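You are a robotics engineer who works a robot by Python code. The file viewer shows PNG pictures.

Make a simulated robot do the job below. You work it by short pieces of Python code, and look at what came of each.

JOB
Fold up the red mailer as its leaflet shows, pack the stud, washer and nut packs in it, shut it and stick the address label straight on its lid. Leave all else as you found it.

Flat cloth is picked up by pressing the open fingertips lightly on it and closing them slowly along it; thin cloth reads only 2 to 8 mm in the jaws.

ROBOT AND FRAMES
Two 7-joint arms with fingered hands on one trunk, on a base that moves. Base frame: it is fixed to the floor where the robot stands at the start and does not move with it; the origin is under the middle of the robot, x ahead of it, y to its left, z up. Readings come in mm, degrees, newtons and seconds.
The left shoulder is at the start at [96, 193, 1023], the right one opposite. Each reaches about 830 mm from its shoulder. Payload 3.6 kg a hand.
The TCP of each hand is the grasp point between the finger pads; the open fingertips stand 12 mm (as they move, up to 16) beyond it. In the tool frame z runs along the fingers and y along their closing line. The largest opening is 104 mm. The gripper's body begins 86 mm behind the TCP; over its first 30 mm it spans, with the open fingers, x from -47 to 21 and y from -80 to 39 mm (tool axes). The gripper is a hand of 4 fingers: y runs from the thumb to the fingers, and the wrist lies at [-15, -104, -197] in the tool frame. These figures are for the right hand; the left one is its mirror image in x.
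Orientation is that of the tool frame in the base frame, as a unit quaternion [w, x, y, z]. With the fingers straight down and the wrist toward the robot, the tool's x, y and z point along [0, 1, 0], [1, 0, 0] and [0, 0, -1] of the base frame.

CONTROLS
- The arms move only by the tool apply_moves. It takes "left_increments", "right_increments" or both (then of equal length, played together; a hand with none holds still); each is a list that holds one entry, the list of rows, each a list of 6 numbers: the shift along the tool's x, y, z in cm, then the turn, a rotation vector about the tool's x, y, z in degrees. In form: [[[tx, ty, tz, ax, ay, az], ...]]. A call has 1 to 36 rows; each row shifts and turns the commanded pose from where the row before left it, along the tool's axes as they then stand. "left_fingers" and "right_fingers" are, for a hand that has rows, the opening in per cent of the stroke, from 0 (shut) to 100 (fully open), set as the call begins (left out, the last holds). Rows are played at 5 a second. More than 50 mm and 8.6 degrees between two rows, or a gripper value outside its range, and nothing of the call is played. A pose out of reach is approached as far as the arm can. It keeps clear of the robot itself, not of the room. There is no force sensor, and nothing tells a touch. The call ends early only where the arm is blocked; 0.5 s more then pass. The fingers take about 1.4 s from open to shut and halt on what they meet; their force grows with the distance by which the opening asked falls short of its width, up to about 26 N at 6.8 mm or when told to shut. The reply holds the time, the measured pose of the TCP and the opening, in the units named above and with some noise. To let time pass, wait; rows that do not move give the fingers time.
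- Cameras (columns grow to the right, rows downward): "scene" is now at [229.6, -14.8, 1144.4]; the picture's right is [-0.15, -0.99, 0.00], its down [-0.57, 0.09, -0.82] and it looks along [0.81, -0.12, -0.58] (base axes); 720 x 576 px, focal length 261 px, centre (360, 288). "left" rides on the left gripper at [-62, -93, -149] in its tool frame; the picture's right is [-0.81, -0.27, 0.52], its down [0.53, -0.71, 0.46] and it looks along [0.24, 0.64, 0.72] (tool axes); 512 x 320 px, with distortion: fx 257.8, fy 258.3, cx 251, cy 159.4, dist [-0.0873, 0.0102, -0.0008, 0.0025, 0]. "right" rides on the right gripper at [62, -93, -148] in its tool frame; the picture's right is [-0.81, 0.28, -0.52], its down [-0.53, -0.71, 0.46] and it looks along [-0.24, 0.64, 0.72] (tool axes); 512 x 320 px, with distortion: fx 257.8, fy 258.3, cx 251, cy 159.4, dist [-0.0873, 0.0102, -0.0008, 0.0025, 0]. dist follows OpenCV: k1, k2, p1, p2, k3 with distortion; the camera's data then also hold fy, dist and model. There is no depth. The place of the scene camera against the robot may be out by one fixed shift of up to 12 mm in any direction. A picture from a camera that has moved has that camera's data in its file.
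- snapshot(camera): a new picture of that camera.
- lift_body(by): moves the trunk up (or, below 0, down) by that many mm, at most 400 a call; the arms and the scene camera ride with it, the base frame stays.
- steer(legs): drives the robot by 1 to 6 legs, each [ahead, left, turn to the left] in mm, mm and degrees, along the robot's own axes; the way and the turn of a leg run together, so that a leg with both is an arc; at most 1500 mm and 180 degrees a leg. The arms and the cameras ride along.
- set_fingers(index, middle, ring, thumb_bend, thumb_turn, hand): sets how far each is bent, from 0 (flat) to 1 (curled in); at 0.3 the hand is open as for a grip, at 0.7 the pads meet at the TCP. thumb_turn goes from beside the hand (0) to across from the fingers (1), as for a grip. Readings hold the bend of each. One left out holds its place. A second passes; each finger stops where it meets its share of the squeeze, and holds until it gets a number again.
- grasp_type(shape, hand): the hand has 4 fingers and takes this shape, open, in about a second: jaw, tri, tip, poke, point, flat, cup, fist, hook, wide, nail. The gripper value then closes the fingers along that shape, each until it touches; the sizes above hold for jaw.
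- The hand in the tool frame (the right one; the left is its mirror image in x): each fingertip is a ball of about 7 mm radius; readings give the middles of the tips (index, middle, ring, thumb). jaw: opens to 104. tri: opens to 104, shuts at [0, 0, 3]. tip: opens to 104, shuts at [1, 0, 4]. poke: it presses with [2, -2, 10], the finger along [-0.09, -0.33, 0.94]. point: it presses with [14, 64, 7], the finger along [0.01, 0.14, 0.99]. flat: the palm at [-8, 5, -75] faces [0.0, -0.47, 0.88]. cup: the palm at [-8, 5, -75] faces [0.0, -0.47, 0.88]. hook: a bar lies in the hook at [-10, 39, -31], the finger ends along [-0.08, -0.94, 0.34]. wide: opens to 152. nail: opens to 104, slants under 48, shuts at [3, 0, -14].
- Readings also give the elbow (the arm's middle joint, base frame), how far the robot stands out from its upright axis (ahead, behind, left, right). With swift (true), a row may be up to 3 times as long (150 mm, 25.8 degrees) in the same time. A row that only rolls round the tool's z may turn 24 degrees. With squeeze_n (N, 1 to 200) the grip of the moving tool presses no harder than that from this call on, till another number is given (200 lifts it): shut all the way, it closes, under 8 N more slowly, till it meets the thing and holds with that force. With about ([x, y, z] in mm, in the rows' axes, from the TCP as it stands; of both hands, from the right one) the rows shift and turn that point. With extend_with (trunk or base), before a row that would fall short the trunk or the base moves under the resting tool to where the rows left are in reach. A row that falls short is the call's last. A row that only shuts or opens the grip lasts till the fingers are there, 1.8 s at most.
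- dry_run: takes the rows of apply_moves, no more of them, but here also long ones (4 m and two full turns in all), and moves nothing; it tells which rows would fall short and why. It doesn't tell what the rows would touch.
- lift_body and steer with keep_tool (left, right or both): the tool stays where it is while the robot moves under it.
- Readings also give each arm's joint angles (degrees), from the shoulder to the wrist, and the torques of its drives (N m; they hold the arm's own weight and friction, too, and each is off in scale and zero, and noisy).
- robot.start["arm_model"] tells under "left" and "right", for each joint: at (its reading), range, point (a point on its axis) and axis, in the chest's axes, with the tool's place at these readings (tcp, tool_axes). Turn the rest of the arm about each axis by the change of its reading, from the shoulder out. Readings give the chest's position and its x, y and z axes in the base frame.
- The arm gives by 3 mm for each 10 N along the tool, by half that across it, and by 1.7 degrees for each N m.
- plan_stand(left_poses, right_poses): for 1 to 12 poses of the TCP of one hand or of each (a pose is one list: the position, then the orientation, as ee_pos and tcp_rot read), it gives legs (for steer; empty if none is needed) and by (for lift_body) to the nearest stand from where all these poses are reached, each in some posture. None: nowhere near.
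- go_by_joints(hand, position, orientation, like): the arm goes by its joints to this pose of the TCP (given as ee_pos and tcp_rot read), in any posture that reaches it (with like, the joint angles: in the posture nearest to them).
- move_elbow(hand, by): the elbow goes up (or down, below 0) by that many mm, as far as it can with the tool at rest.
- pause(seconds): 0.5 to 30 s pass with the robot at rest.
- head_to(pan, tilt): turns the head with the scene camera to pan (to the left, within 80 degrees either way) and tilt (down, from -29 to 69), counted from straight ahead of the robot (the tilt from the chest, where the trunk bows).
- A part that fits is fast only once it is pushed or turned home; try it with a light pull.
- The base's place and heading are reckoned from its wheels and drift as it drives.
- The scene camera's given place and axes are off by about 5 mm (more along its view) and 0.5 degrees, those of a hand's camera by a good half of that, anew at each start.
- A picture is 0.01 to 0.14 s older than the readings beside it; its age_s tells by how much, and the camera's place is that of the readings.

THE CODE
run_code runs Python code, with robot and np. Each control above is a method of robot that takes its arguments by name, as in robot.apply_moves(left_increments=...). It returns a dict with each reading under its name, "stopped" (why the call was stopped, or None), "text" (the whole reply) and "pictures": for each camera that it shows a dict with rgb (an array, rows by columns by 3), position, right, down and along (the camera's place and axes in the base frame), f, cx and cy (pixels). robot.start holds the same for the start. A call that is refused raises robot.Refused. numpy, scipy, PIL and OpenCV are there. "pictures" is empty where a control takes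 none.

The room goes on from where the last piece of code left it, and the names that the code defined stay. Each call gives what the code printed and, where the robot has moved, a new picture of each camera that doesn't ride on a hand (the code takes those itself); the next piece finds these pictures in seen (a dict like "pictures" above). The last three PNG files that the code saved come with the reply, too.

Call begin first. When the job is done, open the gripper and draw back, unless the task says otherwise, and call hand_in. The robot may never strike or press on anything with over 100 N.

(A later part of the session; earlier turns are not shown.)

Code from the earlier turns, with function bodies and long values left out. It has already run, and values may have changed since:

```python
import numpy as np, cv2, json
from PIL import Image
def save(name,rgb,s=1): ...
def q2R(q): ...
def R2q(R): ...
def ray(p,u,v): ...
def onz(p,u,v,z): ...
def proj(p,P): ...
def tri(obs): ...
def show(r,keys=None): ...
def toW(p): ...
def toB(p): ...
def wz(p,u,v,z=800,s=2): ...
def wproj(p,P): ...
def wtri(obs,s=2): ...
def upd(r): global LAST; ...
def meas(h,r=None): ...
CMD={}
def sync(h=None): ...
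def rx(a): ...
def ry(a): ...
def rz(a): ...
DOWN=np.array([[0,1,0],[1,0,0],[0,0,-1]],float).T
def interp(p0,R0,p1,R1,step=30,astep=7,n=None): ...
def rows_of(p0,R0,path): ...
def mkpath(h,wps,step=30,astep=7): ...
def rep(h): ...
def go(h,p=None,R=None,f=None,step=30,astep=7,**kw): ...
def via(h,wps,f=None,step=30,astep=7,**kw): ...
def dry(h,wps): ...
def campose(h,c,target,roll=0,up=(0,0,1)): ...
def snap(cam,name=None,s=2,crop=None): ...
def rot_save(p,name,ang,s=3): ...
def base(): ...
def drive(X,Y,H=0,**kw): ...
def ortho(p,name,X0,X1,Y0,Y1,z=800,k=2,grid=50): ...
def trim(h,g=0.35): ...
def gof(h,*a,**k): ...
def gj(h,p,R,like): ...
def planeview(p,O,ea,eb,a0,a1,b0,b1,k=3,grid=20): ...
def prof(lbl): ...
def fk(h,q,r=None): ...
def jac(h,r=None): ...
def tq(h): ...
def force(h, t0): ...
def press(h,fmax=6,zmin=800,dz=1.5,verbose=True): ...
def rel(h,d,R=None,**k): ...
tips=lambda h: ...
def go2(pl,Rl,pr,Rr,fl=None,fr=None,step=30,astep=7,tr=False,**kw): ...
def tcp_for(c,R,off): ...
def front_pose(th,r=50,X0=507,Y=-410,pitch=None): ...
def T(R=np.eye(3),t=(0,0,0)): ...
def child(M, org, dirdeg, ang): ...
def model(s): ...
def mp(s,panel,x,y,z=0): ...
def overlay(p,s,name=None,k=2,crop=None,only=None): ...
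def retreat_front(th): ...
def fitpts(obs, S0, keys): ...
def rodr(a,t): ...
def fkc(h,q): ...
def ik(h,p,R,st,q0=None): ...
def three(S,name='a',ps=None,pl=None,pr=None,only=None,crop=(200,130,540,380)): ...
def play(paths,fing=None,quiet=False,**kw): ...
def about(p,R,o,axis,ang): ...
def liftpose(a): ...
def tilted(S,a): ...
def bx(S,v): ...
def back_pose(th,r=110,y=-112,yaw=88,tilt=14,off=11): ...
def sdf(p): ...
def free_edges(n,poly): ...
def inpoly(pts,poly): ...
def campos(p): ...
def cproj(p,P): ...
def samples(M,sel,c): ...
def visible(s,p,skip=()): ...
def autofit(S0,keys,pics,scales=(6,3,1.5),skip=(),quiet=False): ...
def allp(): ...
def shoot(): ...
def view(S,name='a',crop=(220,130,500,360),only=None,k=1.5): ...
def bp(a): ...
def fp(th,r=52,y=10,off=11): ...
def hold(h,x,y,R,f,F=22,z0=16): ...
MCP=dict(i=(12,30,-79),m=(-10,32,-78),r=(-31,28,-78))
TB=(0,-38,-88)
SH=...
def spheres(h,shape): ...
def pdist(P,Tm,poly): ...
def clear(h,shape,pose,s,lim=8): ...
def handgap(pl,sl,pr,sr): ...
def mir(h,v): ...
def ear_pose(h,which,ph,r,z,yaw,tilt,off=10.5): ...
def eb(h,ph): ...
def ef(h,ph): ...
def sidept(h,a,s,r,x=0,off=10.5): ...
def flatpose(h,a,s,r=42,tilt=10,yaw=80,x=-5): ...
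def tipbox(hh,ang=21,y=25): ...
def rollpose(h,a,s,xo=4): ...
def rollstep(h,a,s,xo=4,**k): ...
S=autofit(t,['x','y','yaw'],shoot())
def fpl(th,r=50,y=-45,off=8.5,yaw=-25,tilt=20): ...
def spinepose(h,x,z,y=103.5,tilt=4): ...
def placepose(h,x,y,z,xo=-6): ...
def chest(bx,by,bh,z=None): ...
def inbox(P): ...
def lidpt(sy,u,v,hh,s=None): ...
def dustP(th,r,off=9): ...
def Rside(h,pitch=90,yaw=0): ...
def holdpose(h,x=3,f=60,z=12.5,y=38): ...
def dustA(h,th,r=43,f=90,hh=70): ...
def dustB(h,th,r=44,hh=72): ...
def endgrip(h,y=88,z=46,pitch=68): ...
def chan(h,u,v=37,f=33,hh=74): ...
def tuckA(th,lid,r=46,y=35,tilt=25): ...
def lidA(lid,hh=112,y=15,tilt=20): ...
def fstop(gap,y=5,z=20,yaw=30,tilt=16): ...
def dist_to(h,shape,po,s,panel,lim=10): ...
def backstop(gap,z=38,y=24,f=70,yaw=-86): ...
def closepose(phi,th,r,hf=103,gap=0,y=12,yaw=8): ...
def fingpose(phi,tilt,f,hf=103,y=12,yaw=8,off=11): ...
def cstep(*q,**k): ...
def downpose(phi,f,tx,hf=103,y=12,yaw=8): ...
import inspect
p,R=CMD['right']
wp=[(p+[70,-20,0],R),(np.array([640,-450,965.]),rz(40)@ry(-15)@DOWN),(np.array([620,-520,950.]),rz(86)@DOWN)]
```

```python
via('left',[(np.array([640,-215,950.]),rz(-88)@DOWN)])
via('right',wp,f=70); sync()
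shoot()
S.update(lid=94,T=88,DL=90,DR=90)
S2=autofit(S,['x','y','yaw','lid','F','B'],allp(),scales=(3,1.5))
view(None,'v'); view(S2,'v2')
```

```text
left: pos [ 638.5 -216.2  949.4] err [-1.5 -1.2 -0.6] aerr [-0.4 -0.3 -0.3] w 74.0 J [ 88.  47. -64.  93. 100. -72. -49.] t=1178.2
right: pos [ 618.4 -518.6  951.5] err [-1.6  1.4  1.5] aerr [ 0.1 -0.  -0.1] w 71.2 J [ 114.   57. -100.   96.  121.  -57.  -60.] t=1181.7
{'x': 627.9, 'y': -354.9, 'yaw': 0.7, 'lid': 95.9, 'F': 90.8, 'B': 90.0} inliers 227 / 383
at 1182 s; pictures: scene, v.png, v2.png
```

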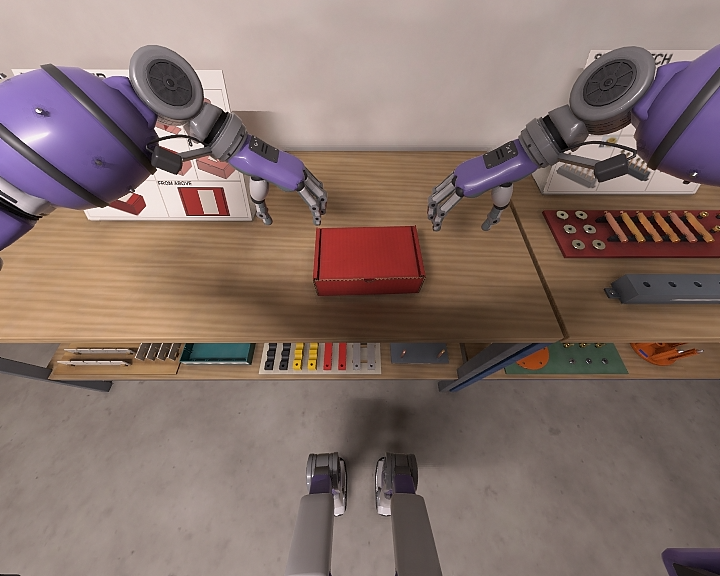

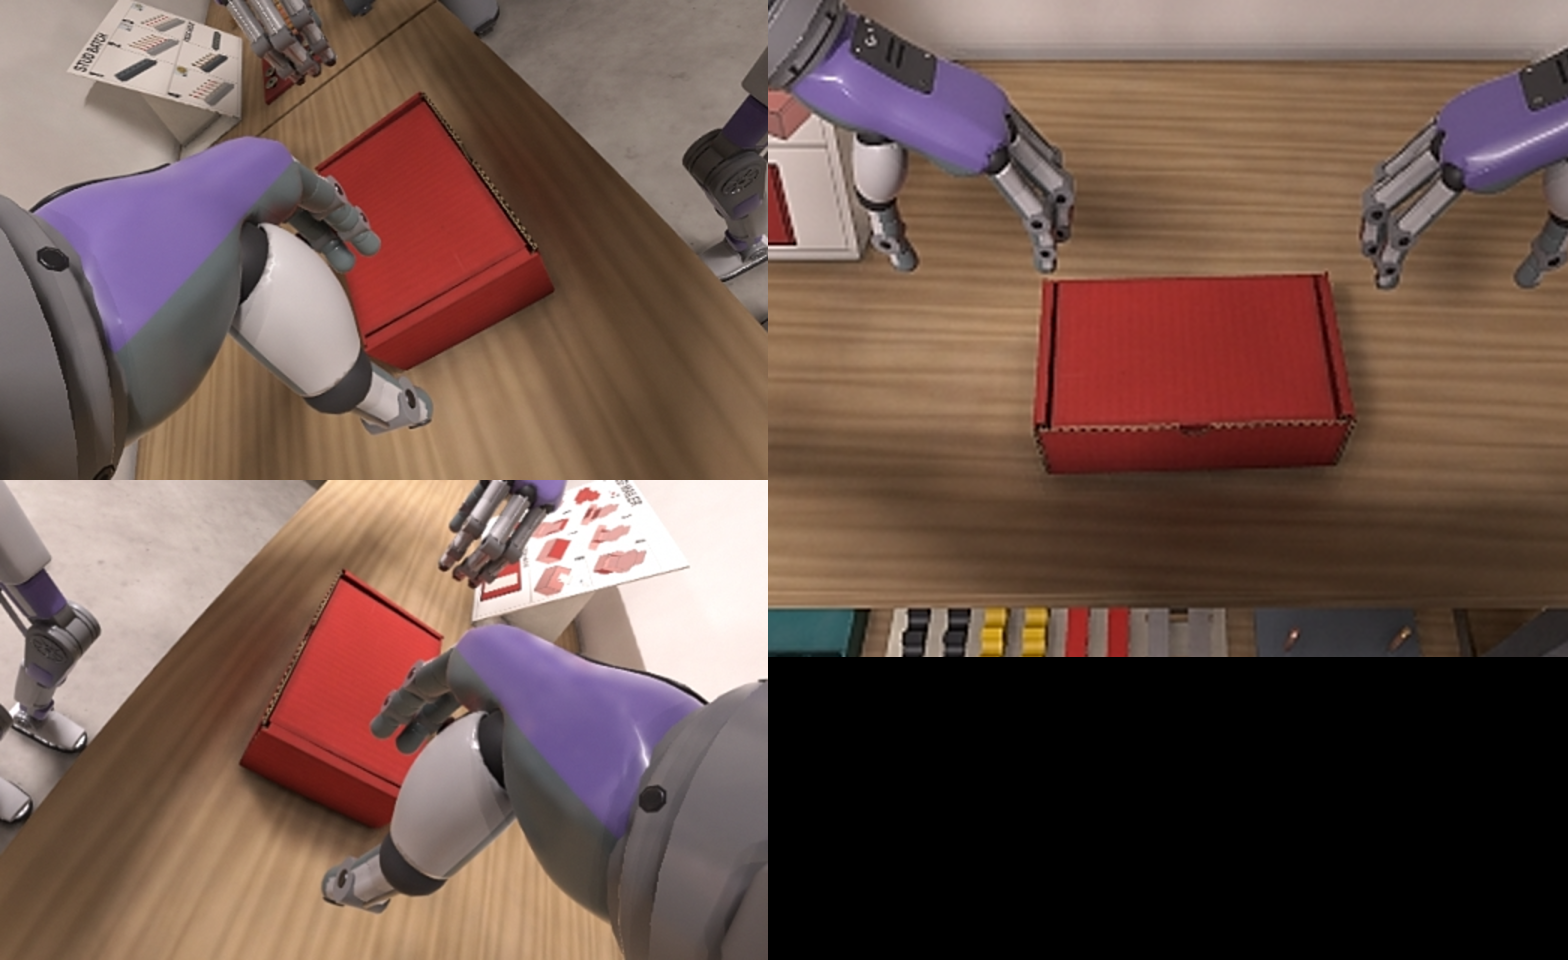

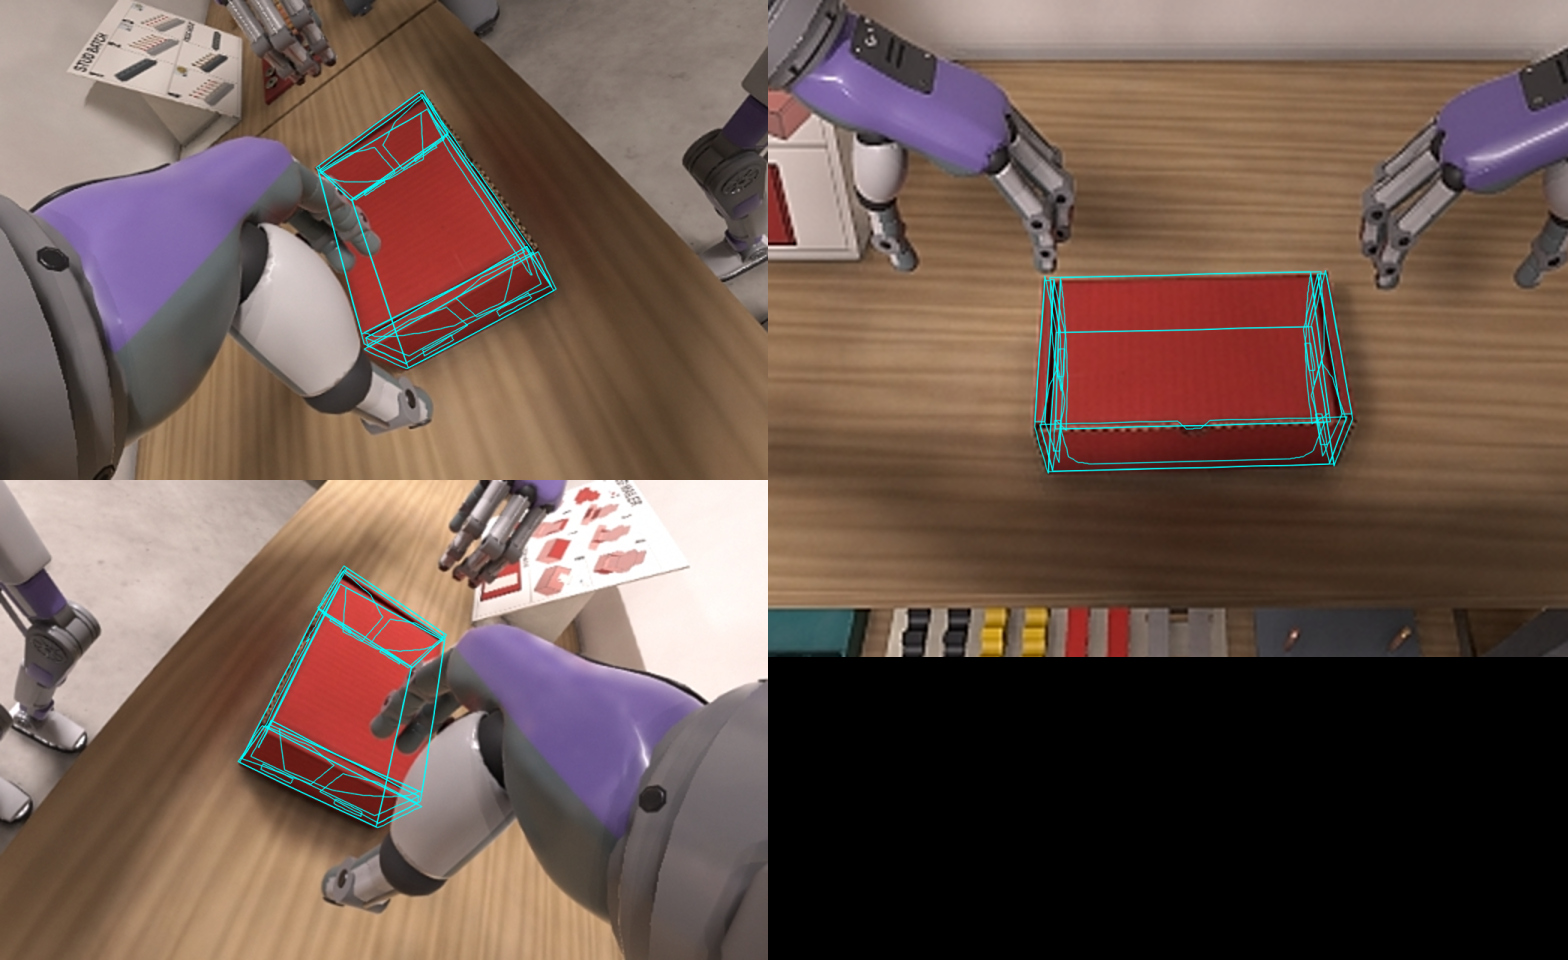

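```python
S=dict(S2,x=626.8,y=-355.5,F=88.5,B=89,lid=94)
SB_before=base(); print(SB_before)
b=np.array([base()[0],base()[1],0])
go2(b+[420,210,950],rz(-88)@DOWN,b+[420,-210,950],rz(86)@DOWN,70,70)
drive(150,200,0)
r=upd(robot.head_to(pan=0,tilt=35))
p=snap('scene','lf',4,crop=(200,150,520,400))
```

```text
(np.float64(132.27230927250184), np.float64(-332.13769162761344), -1.0999999999999979)
left: pos [ 554.  -120.6  949.5] err [ 1.7  1.6 -0.5] aerr [-0.4  0.3  0.2] w 74.0 J [ 79.  70. -59. 110. 108. -68. -55.] t=1183.2
right: pos [ 549.9 -545.7  950.5] err [-2.4 -3.6  0.5] aerr [-0.3  0.2  0.1] w 71.2 J [ 114.   69. -100.  110.  117.  -56.  -57.] t=1183.2
base [148.1 214.5  -0.8] None [481.0, 260.0, 549.0, 542.0]
at 1190 s; pictures: scene, lf.png
```

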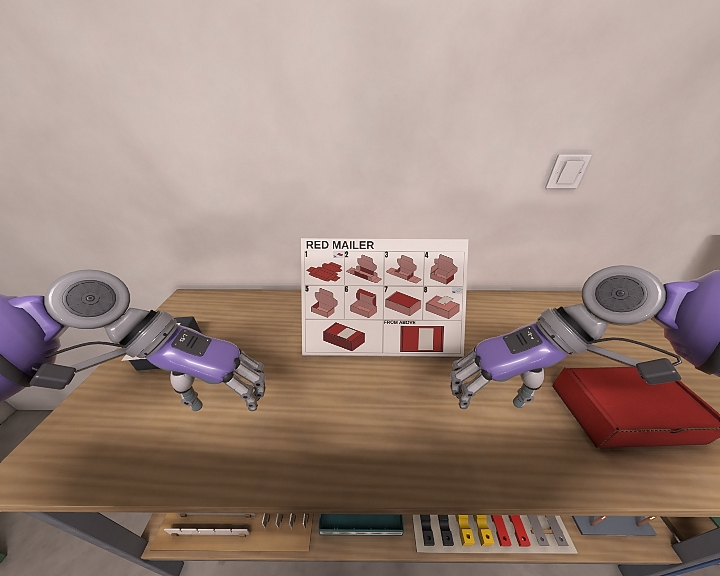

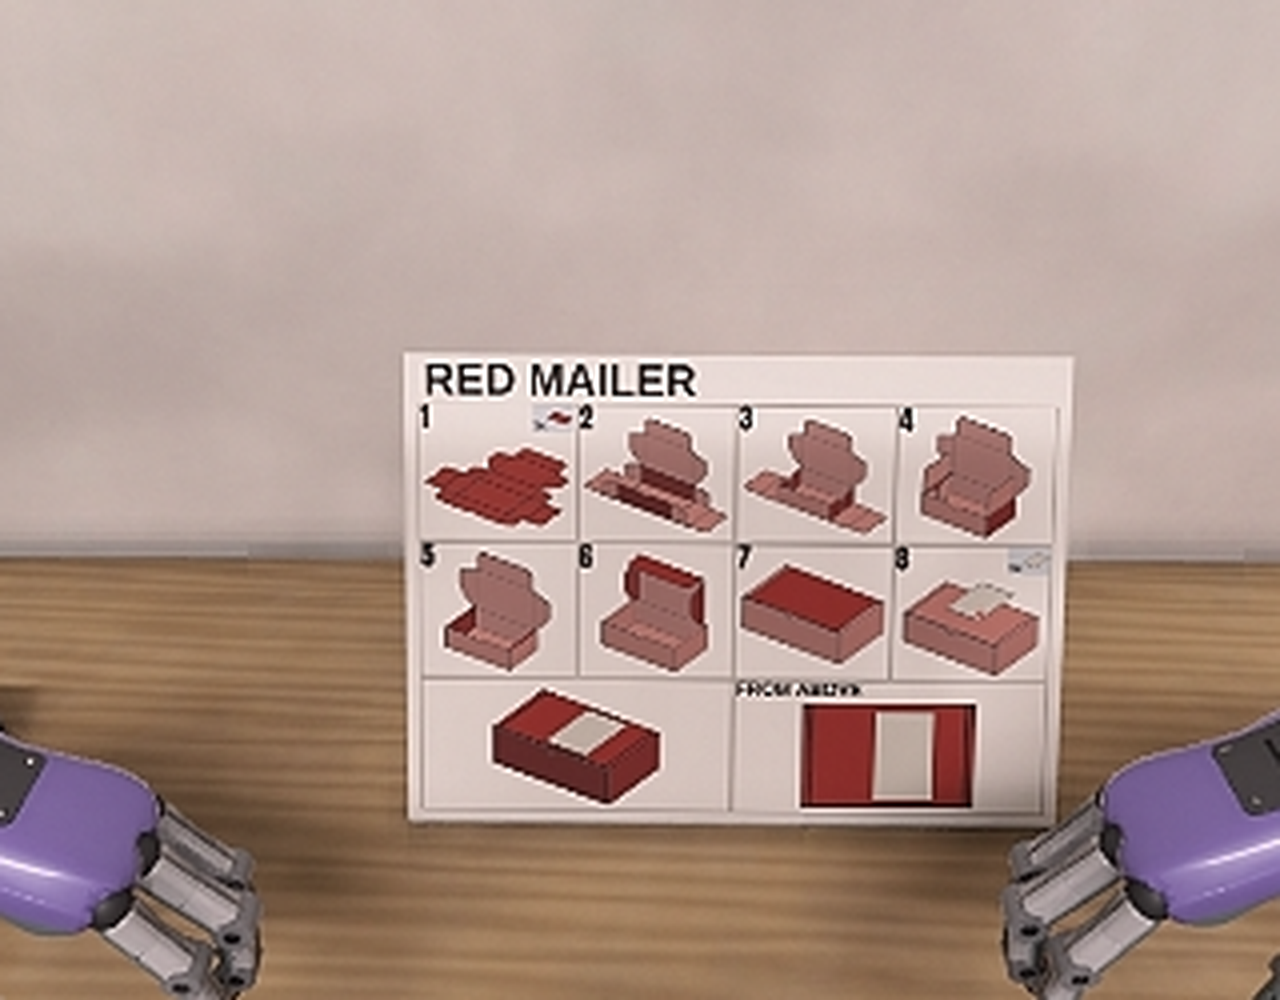

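```python
wp=[(np.array([600,-40,950.]),rz(60)@DOWN),(np.array([690,-60,900.]),rz(50)@ry(-20)@DOWN)]
print(dry('right',wp))
p=snap('right','r0',2)
```

```text
every row is in reach
right fingertips at the last pose, as now bent (base frame): [[632.0, 326.0, 911.0], [649.0, 323.0, 911.0], [665.0, 320.0, 914.0], [623.0, 245.0, 882.0]]
at 1190 s; pictures: scene, r0.png
```

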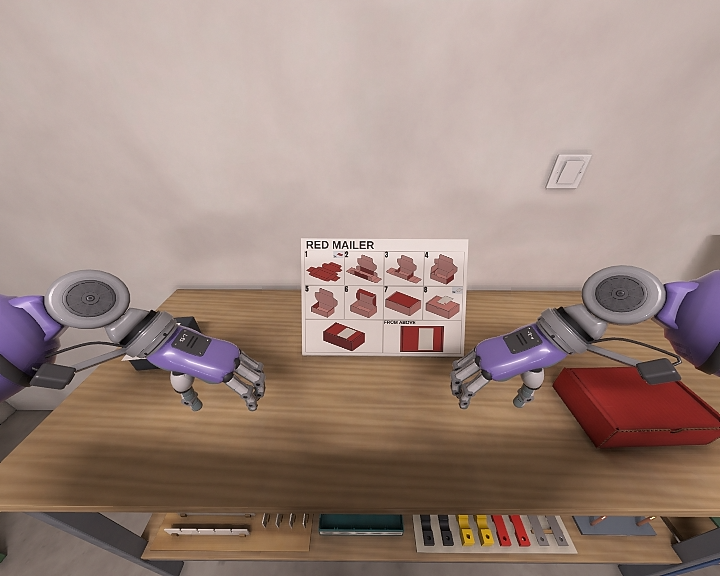

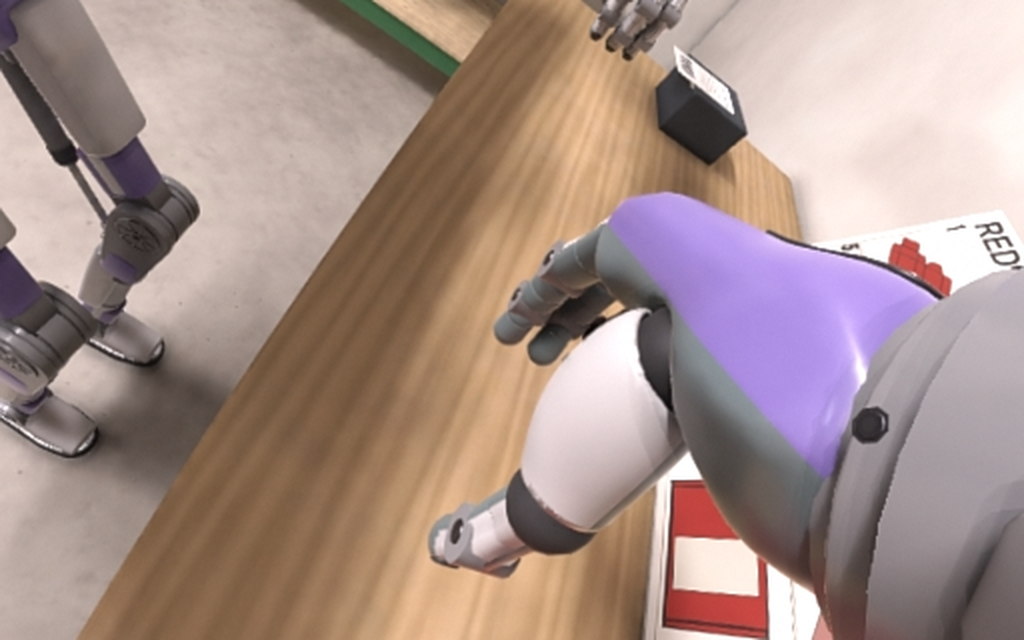

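```python
wp=[(np.array([660,-40,950.]),rz(50)@DOWN),(np.array([700,-80,915.]),rz(10)@ry(-10)@DOWN)]
print(dry('right',wp))
via('right',wp)
p=snap('right','r0',2)
# rectify on the leaflet plane
A=np.array([790,0,803.]); u=np.array([947-790,0,1060-803.]); u/=np.linalg.norm(u)
k=4; ys=np.arange(330,-70,-1/k); vs=np.arange(190,-10,-1/k)
VV,YY=np.meshgrid(vs,ys,indexing='ij'); P=A+VV.reshape(-1,1)*u+YY.reshape(-1,1)*np.array([0,1,0])
uv=wproj(p,P).astype(np.float32).reshape(len(vs),len(ys),2)
Image.fromarray(cv2.remap(p['rgb'],uv[...,0]-.5,uv[...,1]-.5,cv2.INTER_CUBIC)).save('rect.png')
```

```text
every row is in reach
right fingertips at the last pose, as now bent (base frame): [[679.0, 303.0, 918.0], [689.0, 290.0, 918.0], [700.0, 278.0, 921.0], [616.0, 244.0, 904.0]]
right: pos [697.4 -81.2 914.6] err [-2.6 -1.2 -0.4] aerr [-0.1 -0.2  0. ] w 71.2 J [ 107.   70. -102.  108.   43.  -35.   53.] t=1192.3
at 1192 s; pictures: scene, r0.png, rect.png
```

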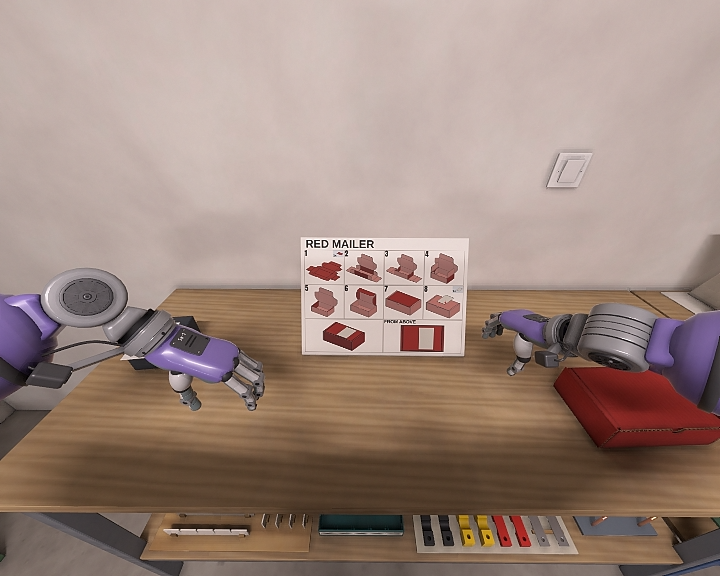

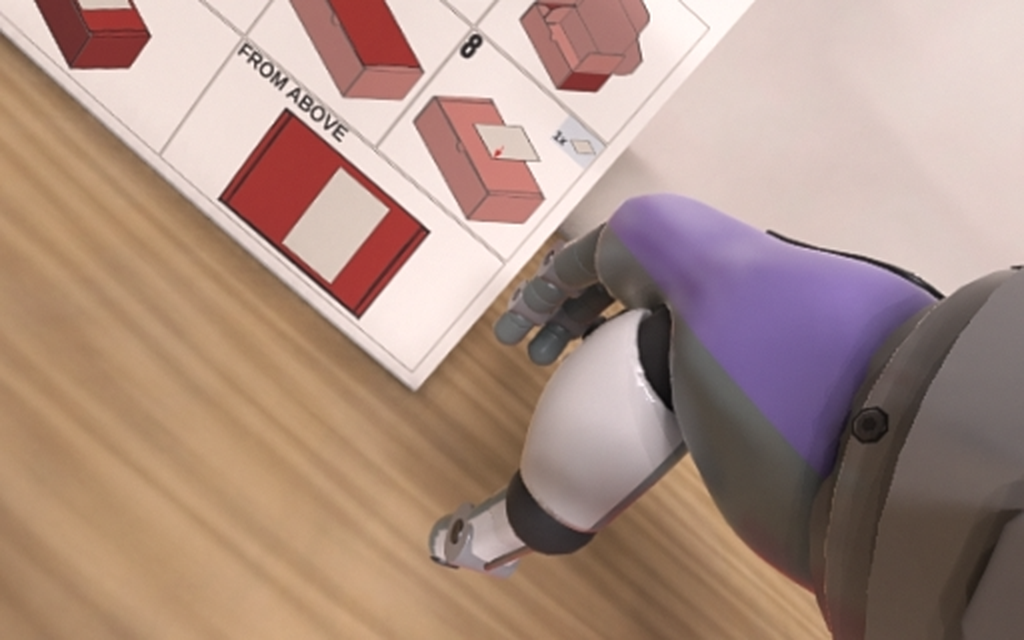

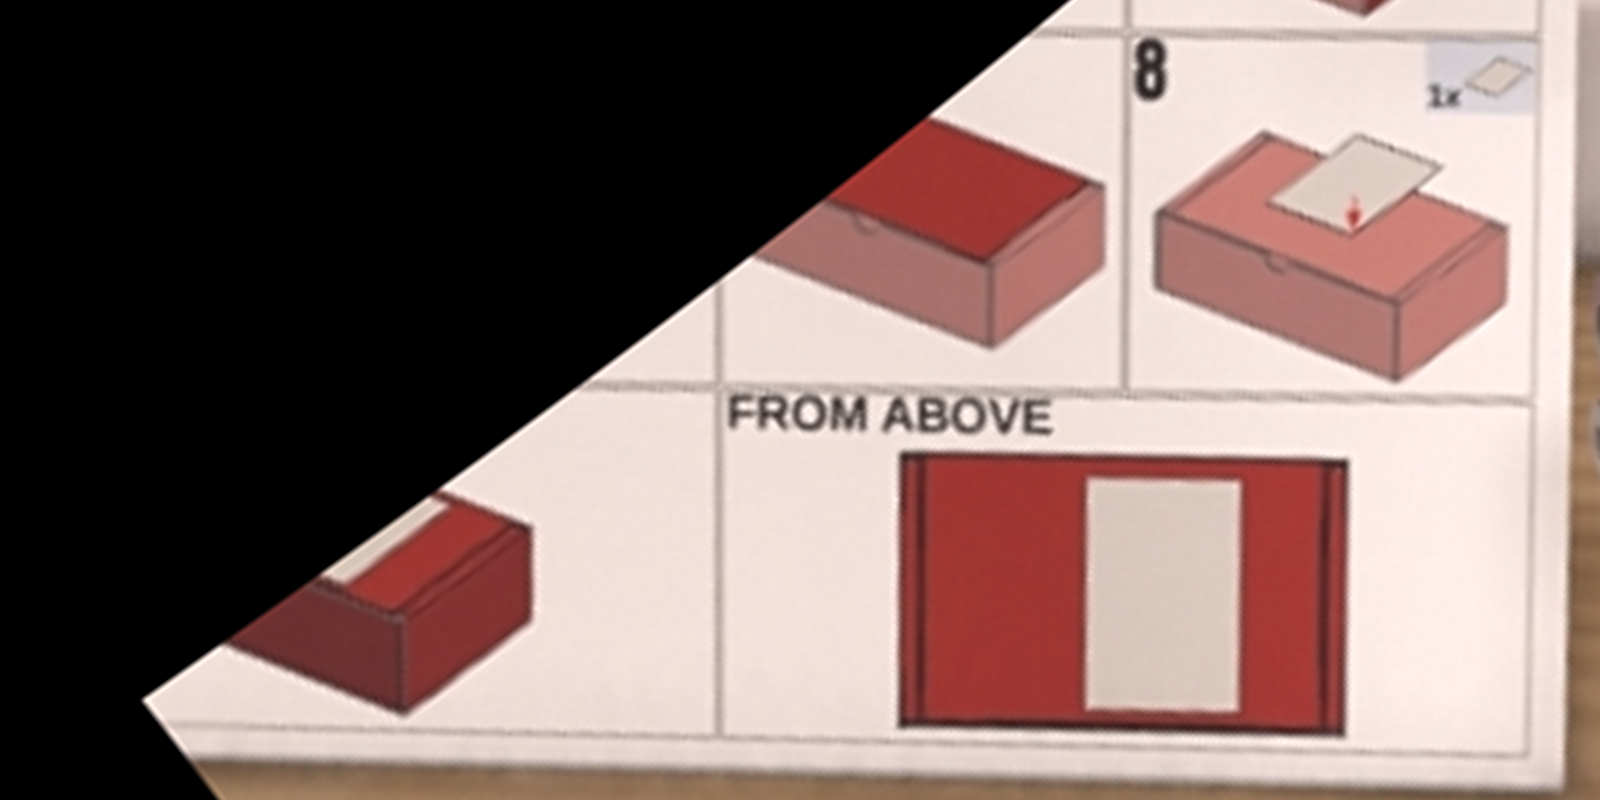

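```python
b=np.array([base()[0],base()[1],0])
via('right',[(np.array([660,-40,950.]),rz(50)@DOWN),(b+[420,-210,960],rz(86)@DOWN)])
go('left',b+[420,210,960])
drive(150,700,0)
r=upd(robot.head_to(pan=0,tilt=40))
p=snap('scene','d0',5,crop=(270,220,450,380))
pl=snap('left','dl0',2); pr=snap('right','dr0',2)
```

```text
right: pos [565.9   6.5 959.8] err [-2.1  2.1 -0.2] aerr [ 0.2 -0.3  0.1] w 71.2 J [ 114.   69. -100.  111.  117.  -56.  -57.] t=1195.2
left: pos [569.6 423.9 960. ] err [ 1.6 -0.5  0. ] aerr [ 0.   0.1 -0. ] w 74.0 J [ 80.  69. -59. 110. 108. -70. -54.] t=1195.8
base [147.  690.6  -0.5] None [479.0, 260.0, 547.0, 543.0]
at 1201 s; pictures: scene, d0.png, dl0.png, dr0.png
```

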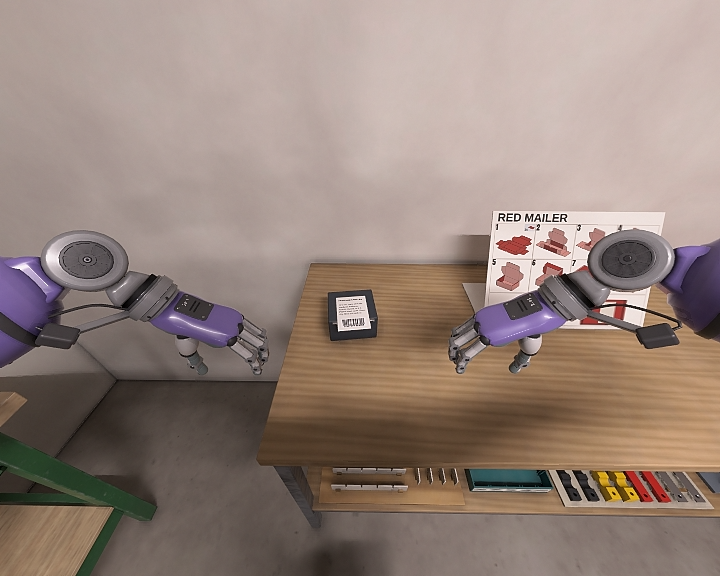

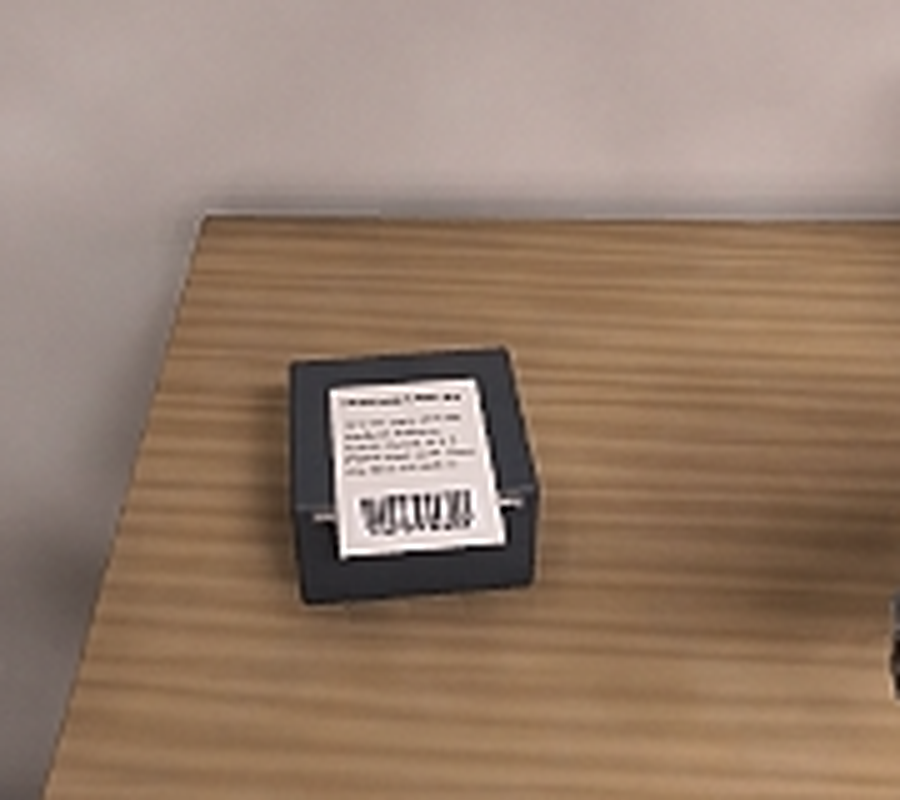

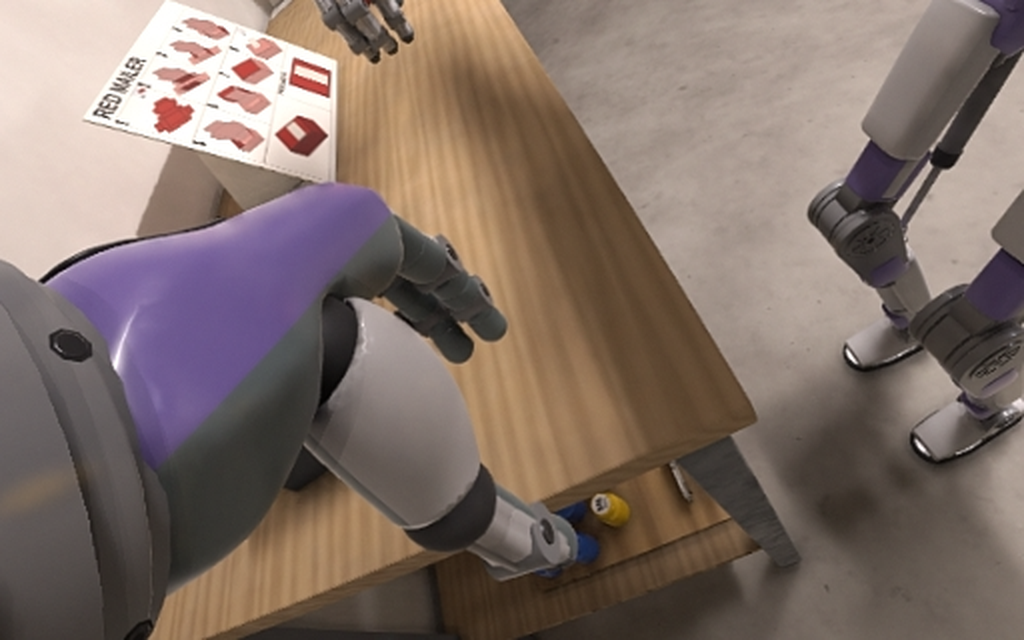

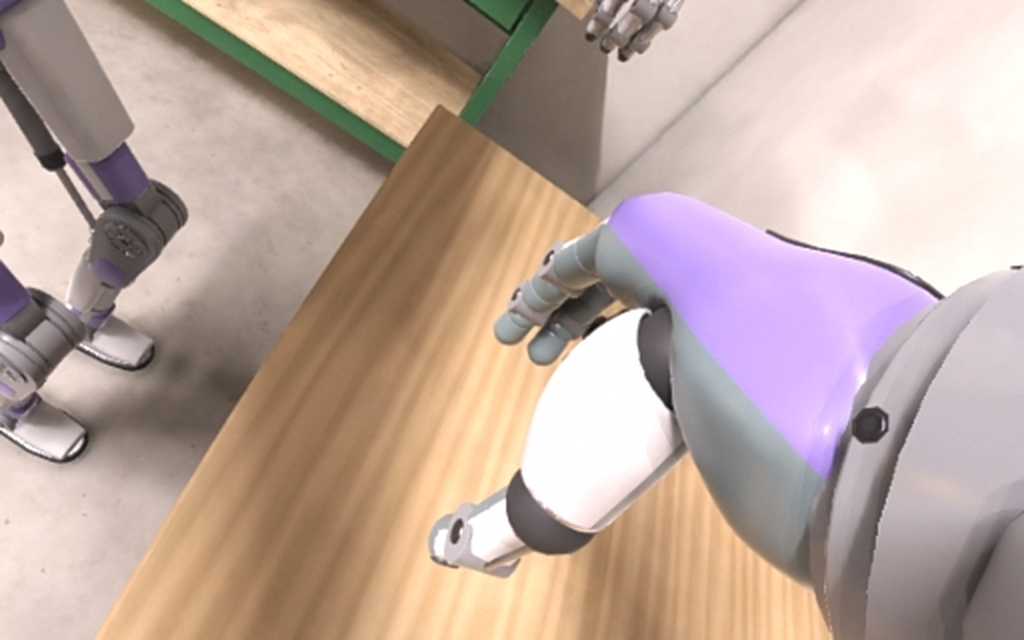

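```python
wr=[(np.array([660,520,960.]),rz(60)@DOWN),(np.array([740,590,935.]),rz(30)@DOWN)]
wl=[(np.array([660,880,960.]),rz(-60)@DOWN),(np.array([740,850,935.]),rz(-30)@DOWN)]
print(dry('right',wr)); print(dry('left',wl))
play({'right':mkpath('right',wr,30,7),'left':mkpath('left',wl,30,7)},{})
pl=snap('left','dl1',3); pr=snap('right','dr1',3)
```

```text
every row is in reach
right fingertips at the last pose, as now bent (base frame): [[375.0, 916.0, 932.0], [389.0, 907.0, 932.0], [404.0, 900.0, 935.0], [335.0, 838.0, 933.0]]
every row is in reach
left fingertips at the last pose, as now bent (base frame): [[276.0, 1097.0, 931.0], [275.0, 1114.0, 931.0], [277.0, 1130.0, 935.0], [187.0, 1104.0, 933.0]]
right: pos [740.9 589.6 937.7] err [ 0.9 -0.4  2.7] aerr [ 0.2  0.  -0.1] w 71.2 J [ 117.   39. -108.   93.   70.  -40.   35.] t=1204.3
left: pos [741.4 850.4 935.6] err [1.4 0.4 0.6] aerr [-0.1  0.1 -0. ] w 74.0 J [ 87.  46. -65.  93.  63. -60.  14.] t=1204.3
at 1204 s; pictures: scene, dl1.png, dr1.png
```

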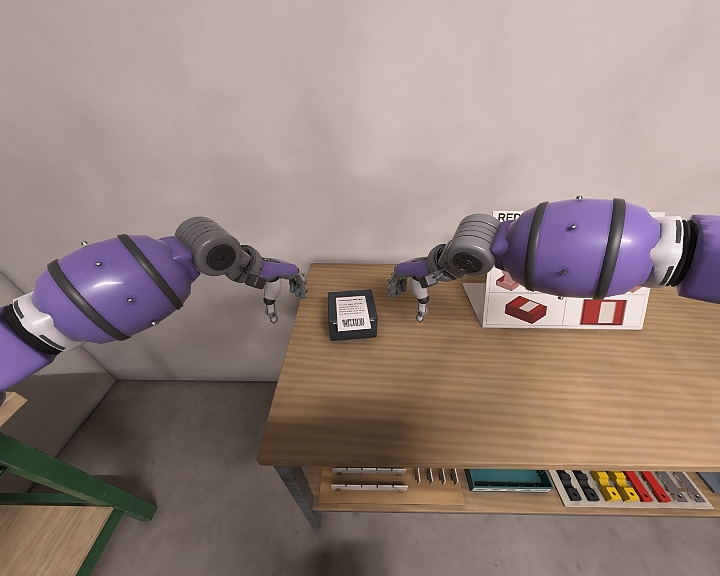

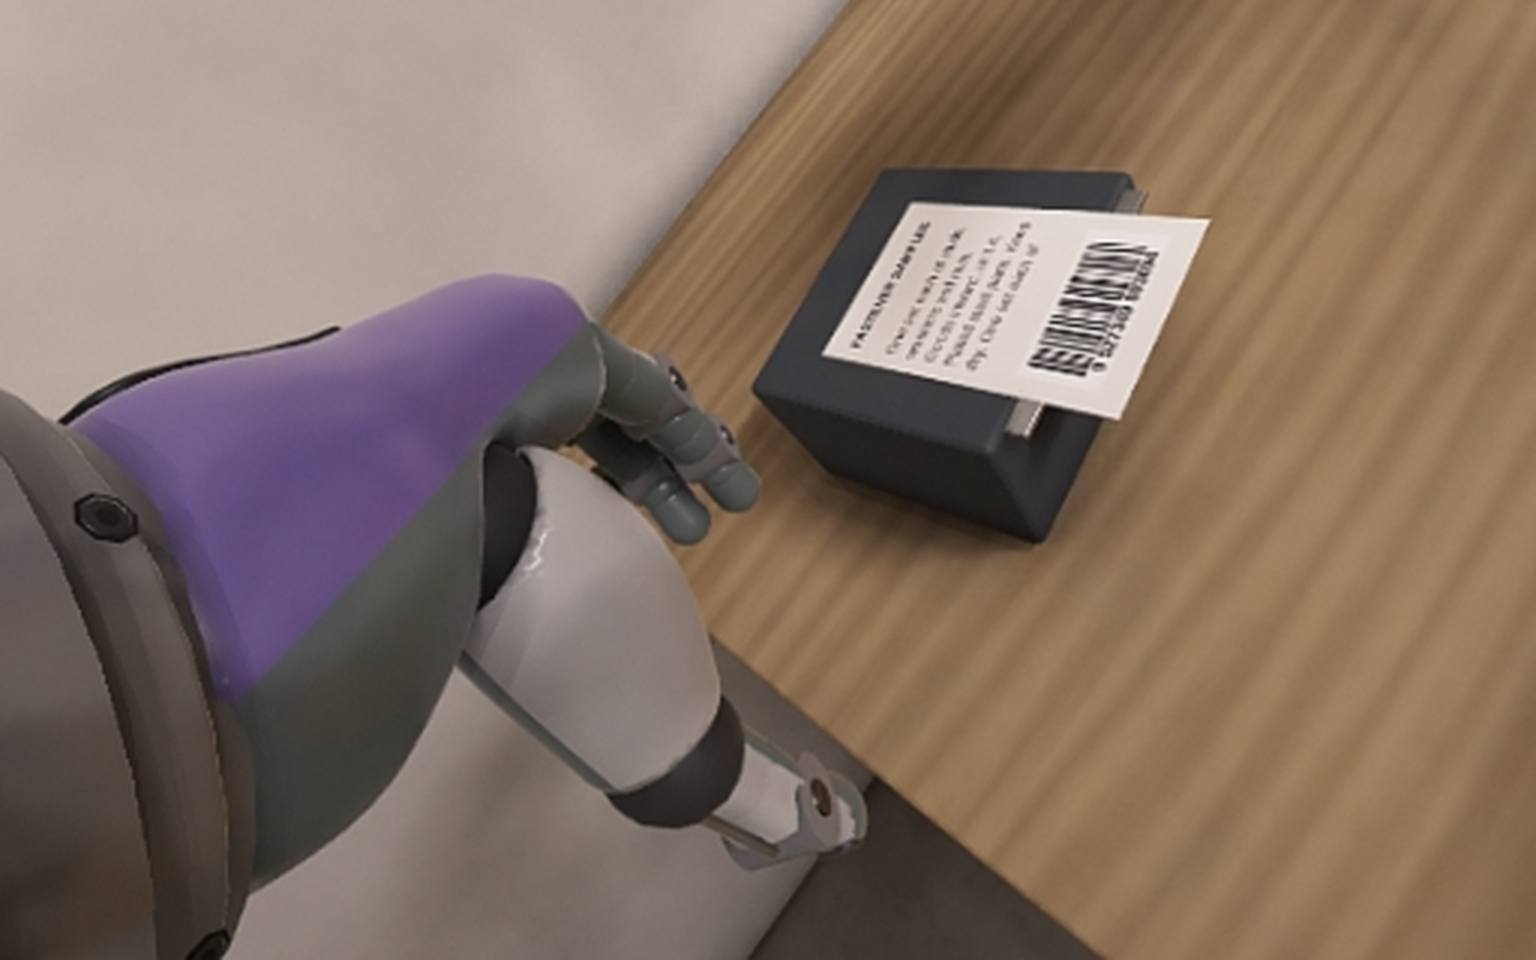

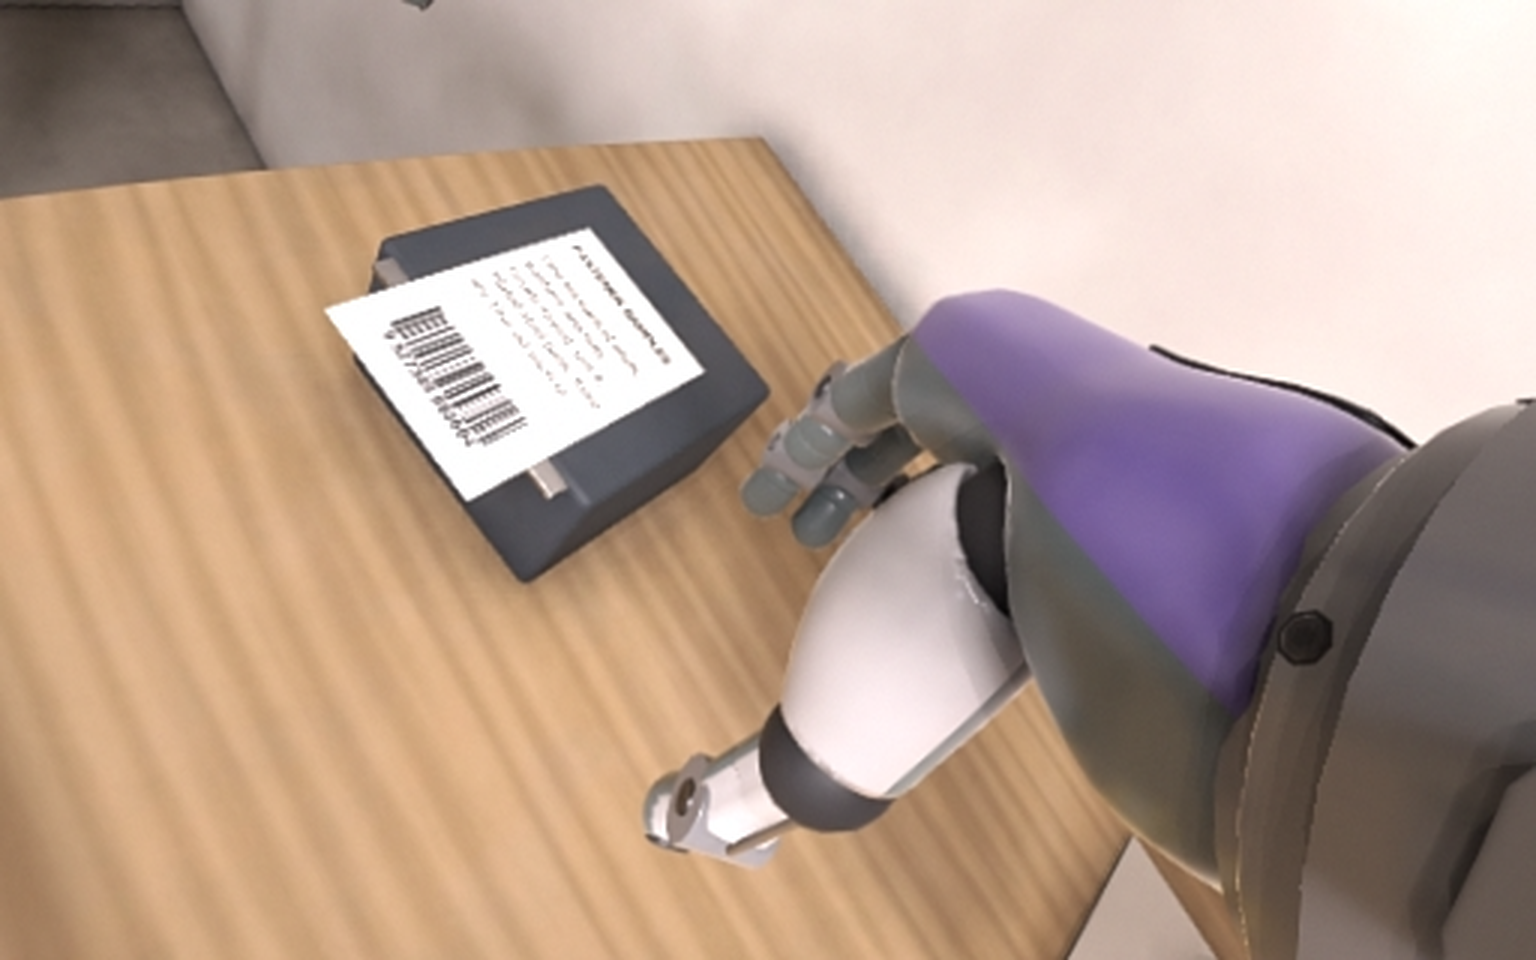

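```python
def T(a,b):
    return wtri([(pl,*a),(pr,*b)],3)
pts={'NL':((1119,420),(325,309)),'NR':((1210,219),(467,502)),'FL':((821,354),(591,227)),'FR':((912,201),(706,371)),
'dNL':((993,453),(381,240)),'dNR':((1131,173),(584,508)),'dFL':((752,388),(603,184)),'dFR':((883,169),(771,391)),
'barL':((1026,434),(374,265)),'barR':((1148,193),(550,497))}
LP={}
for k,(a,b) in pts.items():
    LP[k]=T(a,b); print(k,LP[k])
print(wz(pl,1043,544,800,3),wz(pr,526,584,800,3))
```

```text
NL (array([720.3, 741.4, 872.5]), array([0.5, 0.5]))
NR (array([727.4, 665.1, 873.6]), array([0.2, 0.2]))
FL (array([836.1, 753.6, 872.4]), array([0.3, 0.3]))
FR (array([842. , 676.8, 873.7]), array([0.5, 0.5]))
dNL (array([751. , 764.9, 870.6]), array([0.5, 0.5]))
dNR (array([762.3, 648.5, 871.4]), array([0.7, 0.7]))
dFL (array([859.9, 776.7, 869.8]), array([0.5, 0.5]))
dFR (array([871.3, 659.6, 870.2]), array([1.1, 1.1]))
barL (array([744. , 755.2, 871. ]), array([0., 0.]))
barR (array([752.8, 656.4, 871.8]), array([0.1, 0.1]))
[750.1 766.6 800. ] [763.8 648.  800. ]
at 1204 s; pictures: none, as the robot has not moved
```

```python
PALM=np.array([[0,0,1],[-1,0,0],[0,-1,0.]])
print(SH[0],SH[40]); print(MCP,TB, SH.keys())
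rng_=np.random.default_rng(0)
def iks(h,p,R,st,n=10):
    out=[]
    for i in range(n):
        q0=np.r_[[75,45,-58,105]+rng_.normal(0,15,4),rng_.uniform(-150,150),rng_.uniform(-100,100),rng_.uniform(-160,160)]
        q,e=ik(h,p,R,st,q0)
        if e<2 and not any(np.abs(q-o).max()<12 for o in out): out.append(q)
    return out
for h in ('right','left'):
    sg=1 if h=='right' else -1
    for yaw in (0,20,45):
        for pitch in (0,14):
            R=rz(sg*yaw)@ry(pitch)@PALM
            print(h,yaw,pitch,[list(map(int,q)) for q in iks(h,[730,700,875],R,(130,700,0))])
```

```text
{'i': [(9, 12, -34), (7, 5, -10), (6, 4, 5)], 'm': [(-10, 33, -32), (-11, 17, -8), (-11, 3, 4)], 'r': [(-29, 25, -35), (-28, 12, -12), (-27, 3, 1)], 't': [(0, -35, -50), (0, -20, -15), (0, -7, 3)]} {'i': [(9, 37, -34), (7, 32, -9), (6, 27, 4)], 'm': [(-10, 50, -36), (-11, 42, -10), (-11, 28, 4)], 'r': [(-29, 46, -38), (-28, 38, -13), (-27, 29, 0)], 't': [(0, -42, -51), (0, -42, -17), (0, -28, 3)]}
{'i': (12, 30, -79), 'm': (-10, 32, -78), 'r': (-31, 28, -78)} (0, -38, -88) dict_keys(['poke', 'point', 0, 40, 100, 'nail', 'wide', 'flat'])
right 0 0 [[50, 6, -49, 91, 162, 70, 54], [65, 14, -71, 91, -7, -74, -107], [103, 11, -120, 91, -162, 70, 115]]
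right 0 14 [[90, 16, -93, 90, 27, -74, -95], [78, 15, -78, 90, -162, 78, 74], [72, 14, -69, 90, 13, -80, -113], [92, 16, -96, 90, -152, 73, 87], [45, -11, -27, 90, 162, 78, 27]]
right 20 0 [[33, -13, -13, 97, -3, -56, 170], [65, 25, -70, 97, 5, -55, -123]]
right 20 14 [[71, 23, -67, 95, -156, 67, 47], [83, 25, -83, 95, -151, 62, 59], [40, -17, -11, 95, -8, -75, 170]]
right 45 0 [[50, 22, -39, 92, 41, -47, 170], [70, 34, -71, 92, 41, -32, -163], [112, 26, -133, 92, 162, 19, 119], [67, 33, -66, 92, -139, 34, 13]]
right 45 14 [[72, 29, -65, 91, 48, -53, -170], [75, 31, -70, 91, -131, 51, 13], [54, 15, -34, 91, 36, -70, 170]]
left 0 0 [[66, 14, -72, 91, -6, -74, -106], [50, 6, -49, 91, 162, 69, 54], [103, 11, -120, 91, -162, 70, 115]]
left 0 14 [[78, 15, -77, 90, -162, 78, 73], [45, -11, -27, 90, 162, 78, 27], [72, 14, -69, 90, 13, -80, -113]]
left 20 0 [[65, 25, -70, 97, 5, -55, -123], [74, 27, -82, 97, 6, -54, -112], [33, -13, -13, 97, -3, -56, 170]]
left 20 14 [[79, 25, -78, 95, 27, -63, -125], [75, 24, -73, 95, -155, 65, 51], [40, -17, -11, 95, -8, -75, 170]]
left 45 0 [[50, 22, -39, 92, 41, -47, 170], [67, 33, -66, 92, -139, 34, 13], [112, 26, -133, 92, 162, 19, 119], [67, 33, -66, 92, 41, -34, -167]]
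left 45 14 [[72, 29, -65, 91, 48, -54, -170], [72, 29, -64, 91, -132, 54, 10], [54, 15, -34, 91, 36, -70, 170], [99, 32, -104, 91, 54, -33, -147]]
at 1204 s; pictures: none, as the robot has not moved
```

```python
b=np.array([base()[0],base()[1],0])
wr=[(np.array([660,520,970.]),rz(60)@DOWN),(np.array([600,560,990.]),rz(86)@DOWN)]
wl=[(np.array([660,900,970.]),rz(-60)@DOWN),(np.array([580,930,970.]),rz(-88)@DOWN)]
play({'right':mkpath('right',wr,30,7),'left':mkpath('left',wl,30,7)},{})
LY=5.9
Rp=rz(LY)@ry(4)@PALM
NE=(LP['NL'][0]+LP['NR'][0])/2; ul=rz(LY)@[1,0,0]
wp=[(np.array([620,590,980.]),ry(-25)@rz(110)@DOWN),(np.array([640,620,960.]),ry(-50)@rz(140)@DOWN),(np.array([650,660,940.]),ry(-72)@rz(165)@DOWN),(NE-60*ul+[0,0,50],Rp),(NE-40*ul,Rp),(NE+4*ul,Rp)]
print(dry('right',wp))
q=LAST['right_joints'] if 'right_joints' in LAST else None
print([k for k in LAST.keys()])
```

```text
right: pos [598.7 558.6 991. ] err [-1.3 -1.4  1. ] aerr [ 0.3  0.3 -0.1] w 71.2 J [115.  57. -97. 107. 115. -56. -45.] t=1206.9
left: pos [578.5 930.  969.6] err [-1.5  0.  -0.4] aerr [ 0.1 -0.1  0. ] w 74.0 J [ 80.  69. -57. 105. 110. -73. -59.] t=1206.9
every row is in reach
right fingertips at the last pose, as now bent (base frame): [[296.0, 965.0, 831.0], [286.0, 979.0, 831.0], [274.0, 990.0, 831.0], [297.0, 973.0, 918.0]]
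['stopped', 'text', 'clock', 'left_ee_pos', 'left_tcp_rot', 'left_grip_width', 'left_shape', 'left_bend', 'left_fingertips', 'left_joint angles', 'left_joint torques', 'left_elbow', 'right_ee_pos', 'right_tcp_rot', 'right_grip_width', 'right_shape', 'right_bend', 'right_fingertips', 'right_joint angles', 'right_joint torques', 'right_elbow', "left joints allow a turn about the tool's z of", "right joints allow a turn about the tool's z of", 'trunk travel left (down, up)', 'robot x, y, heading', 'stands out', 'chest position', 'chest axes', 'head pan, tilt', 'pictures']
at 1207 s; pictures: scene
```

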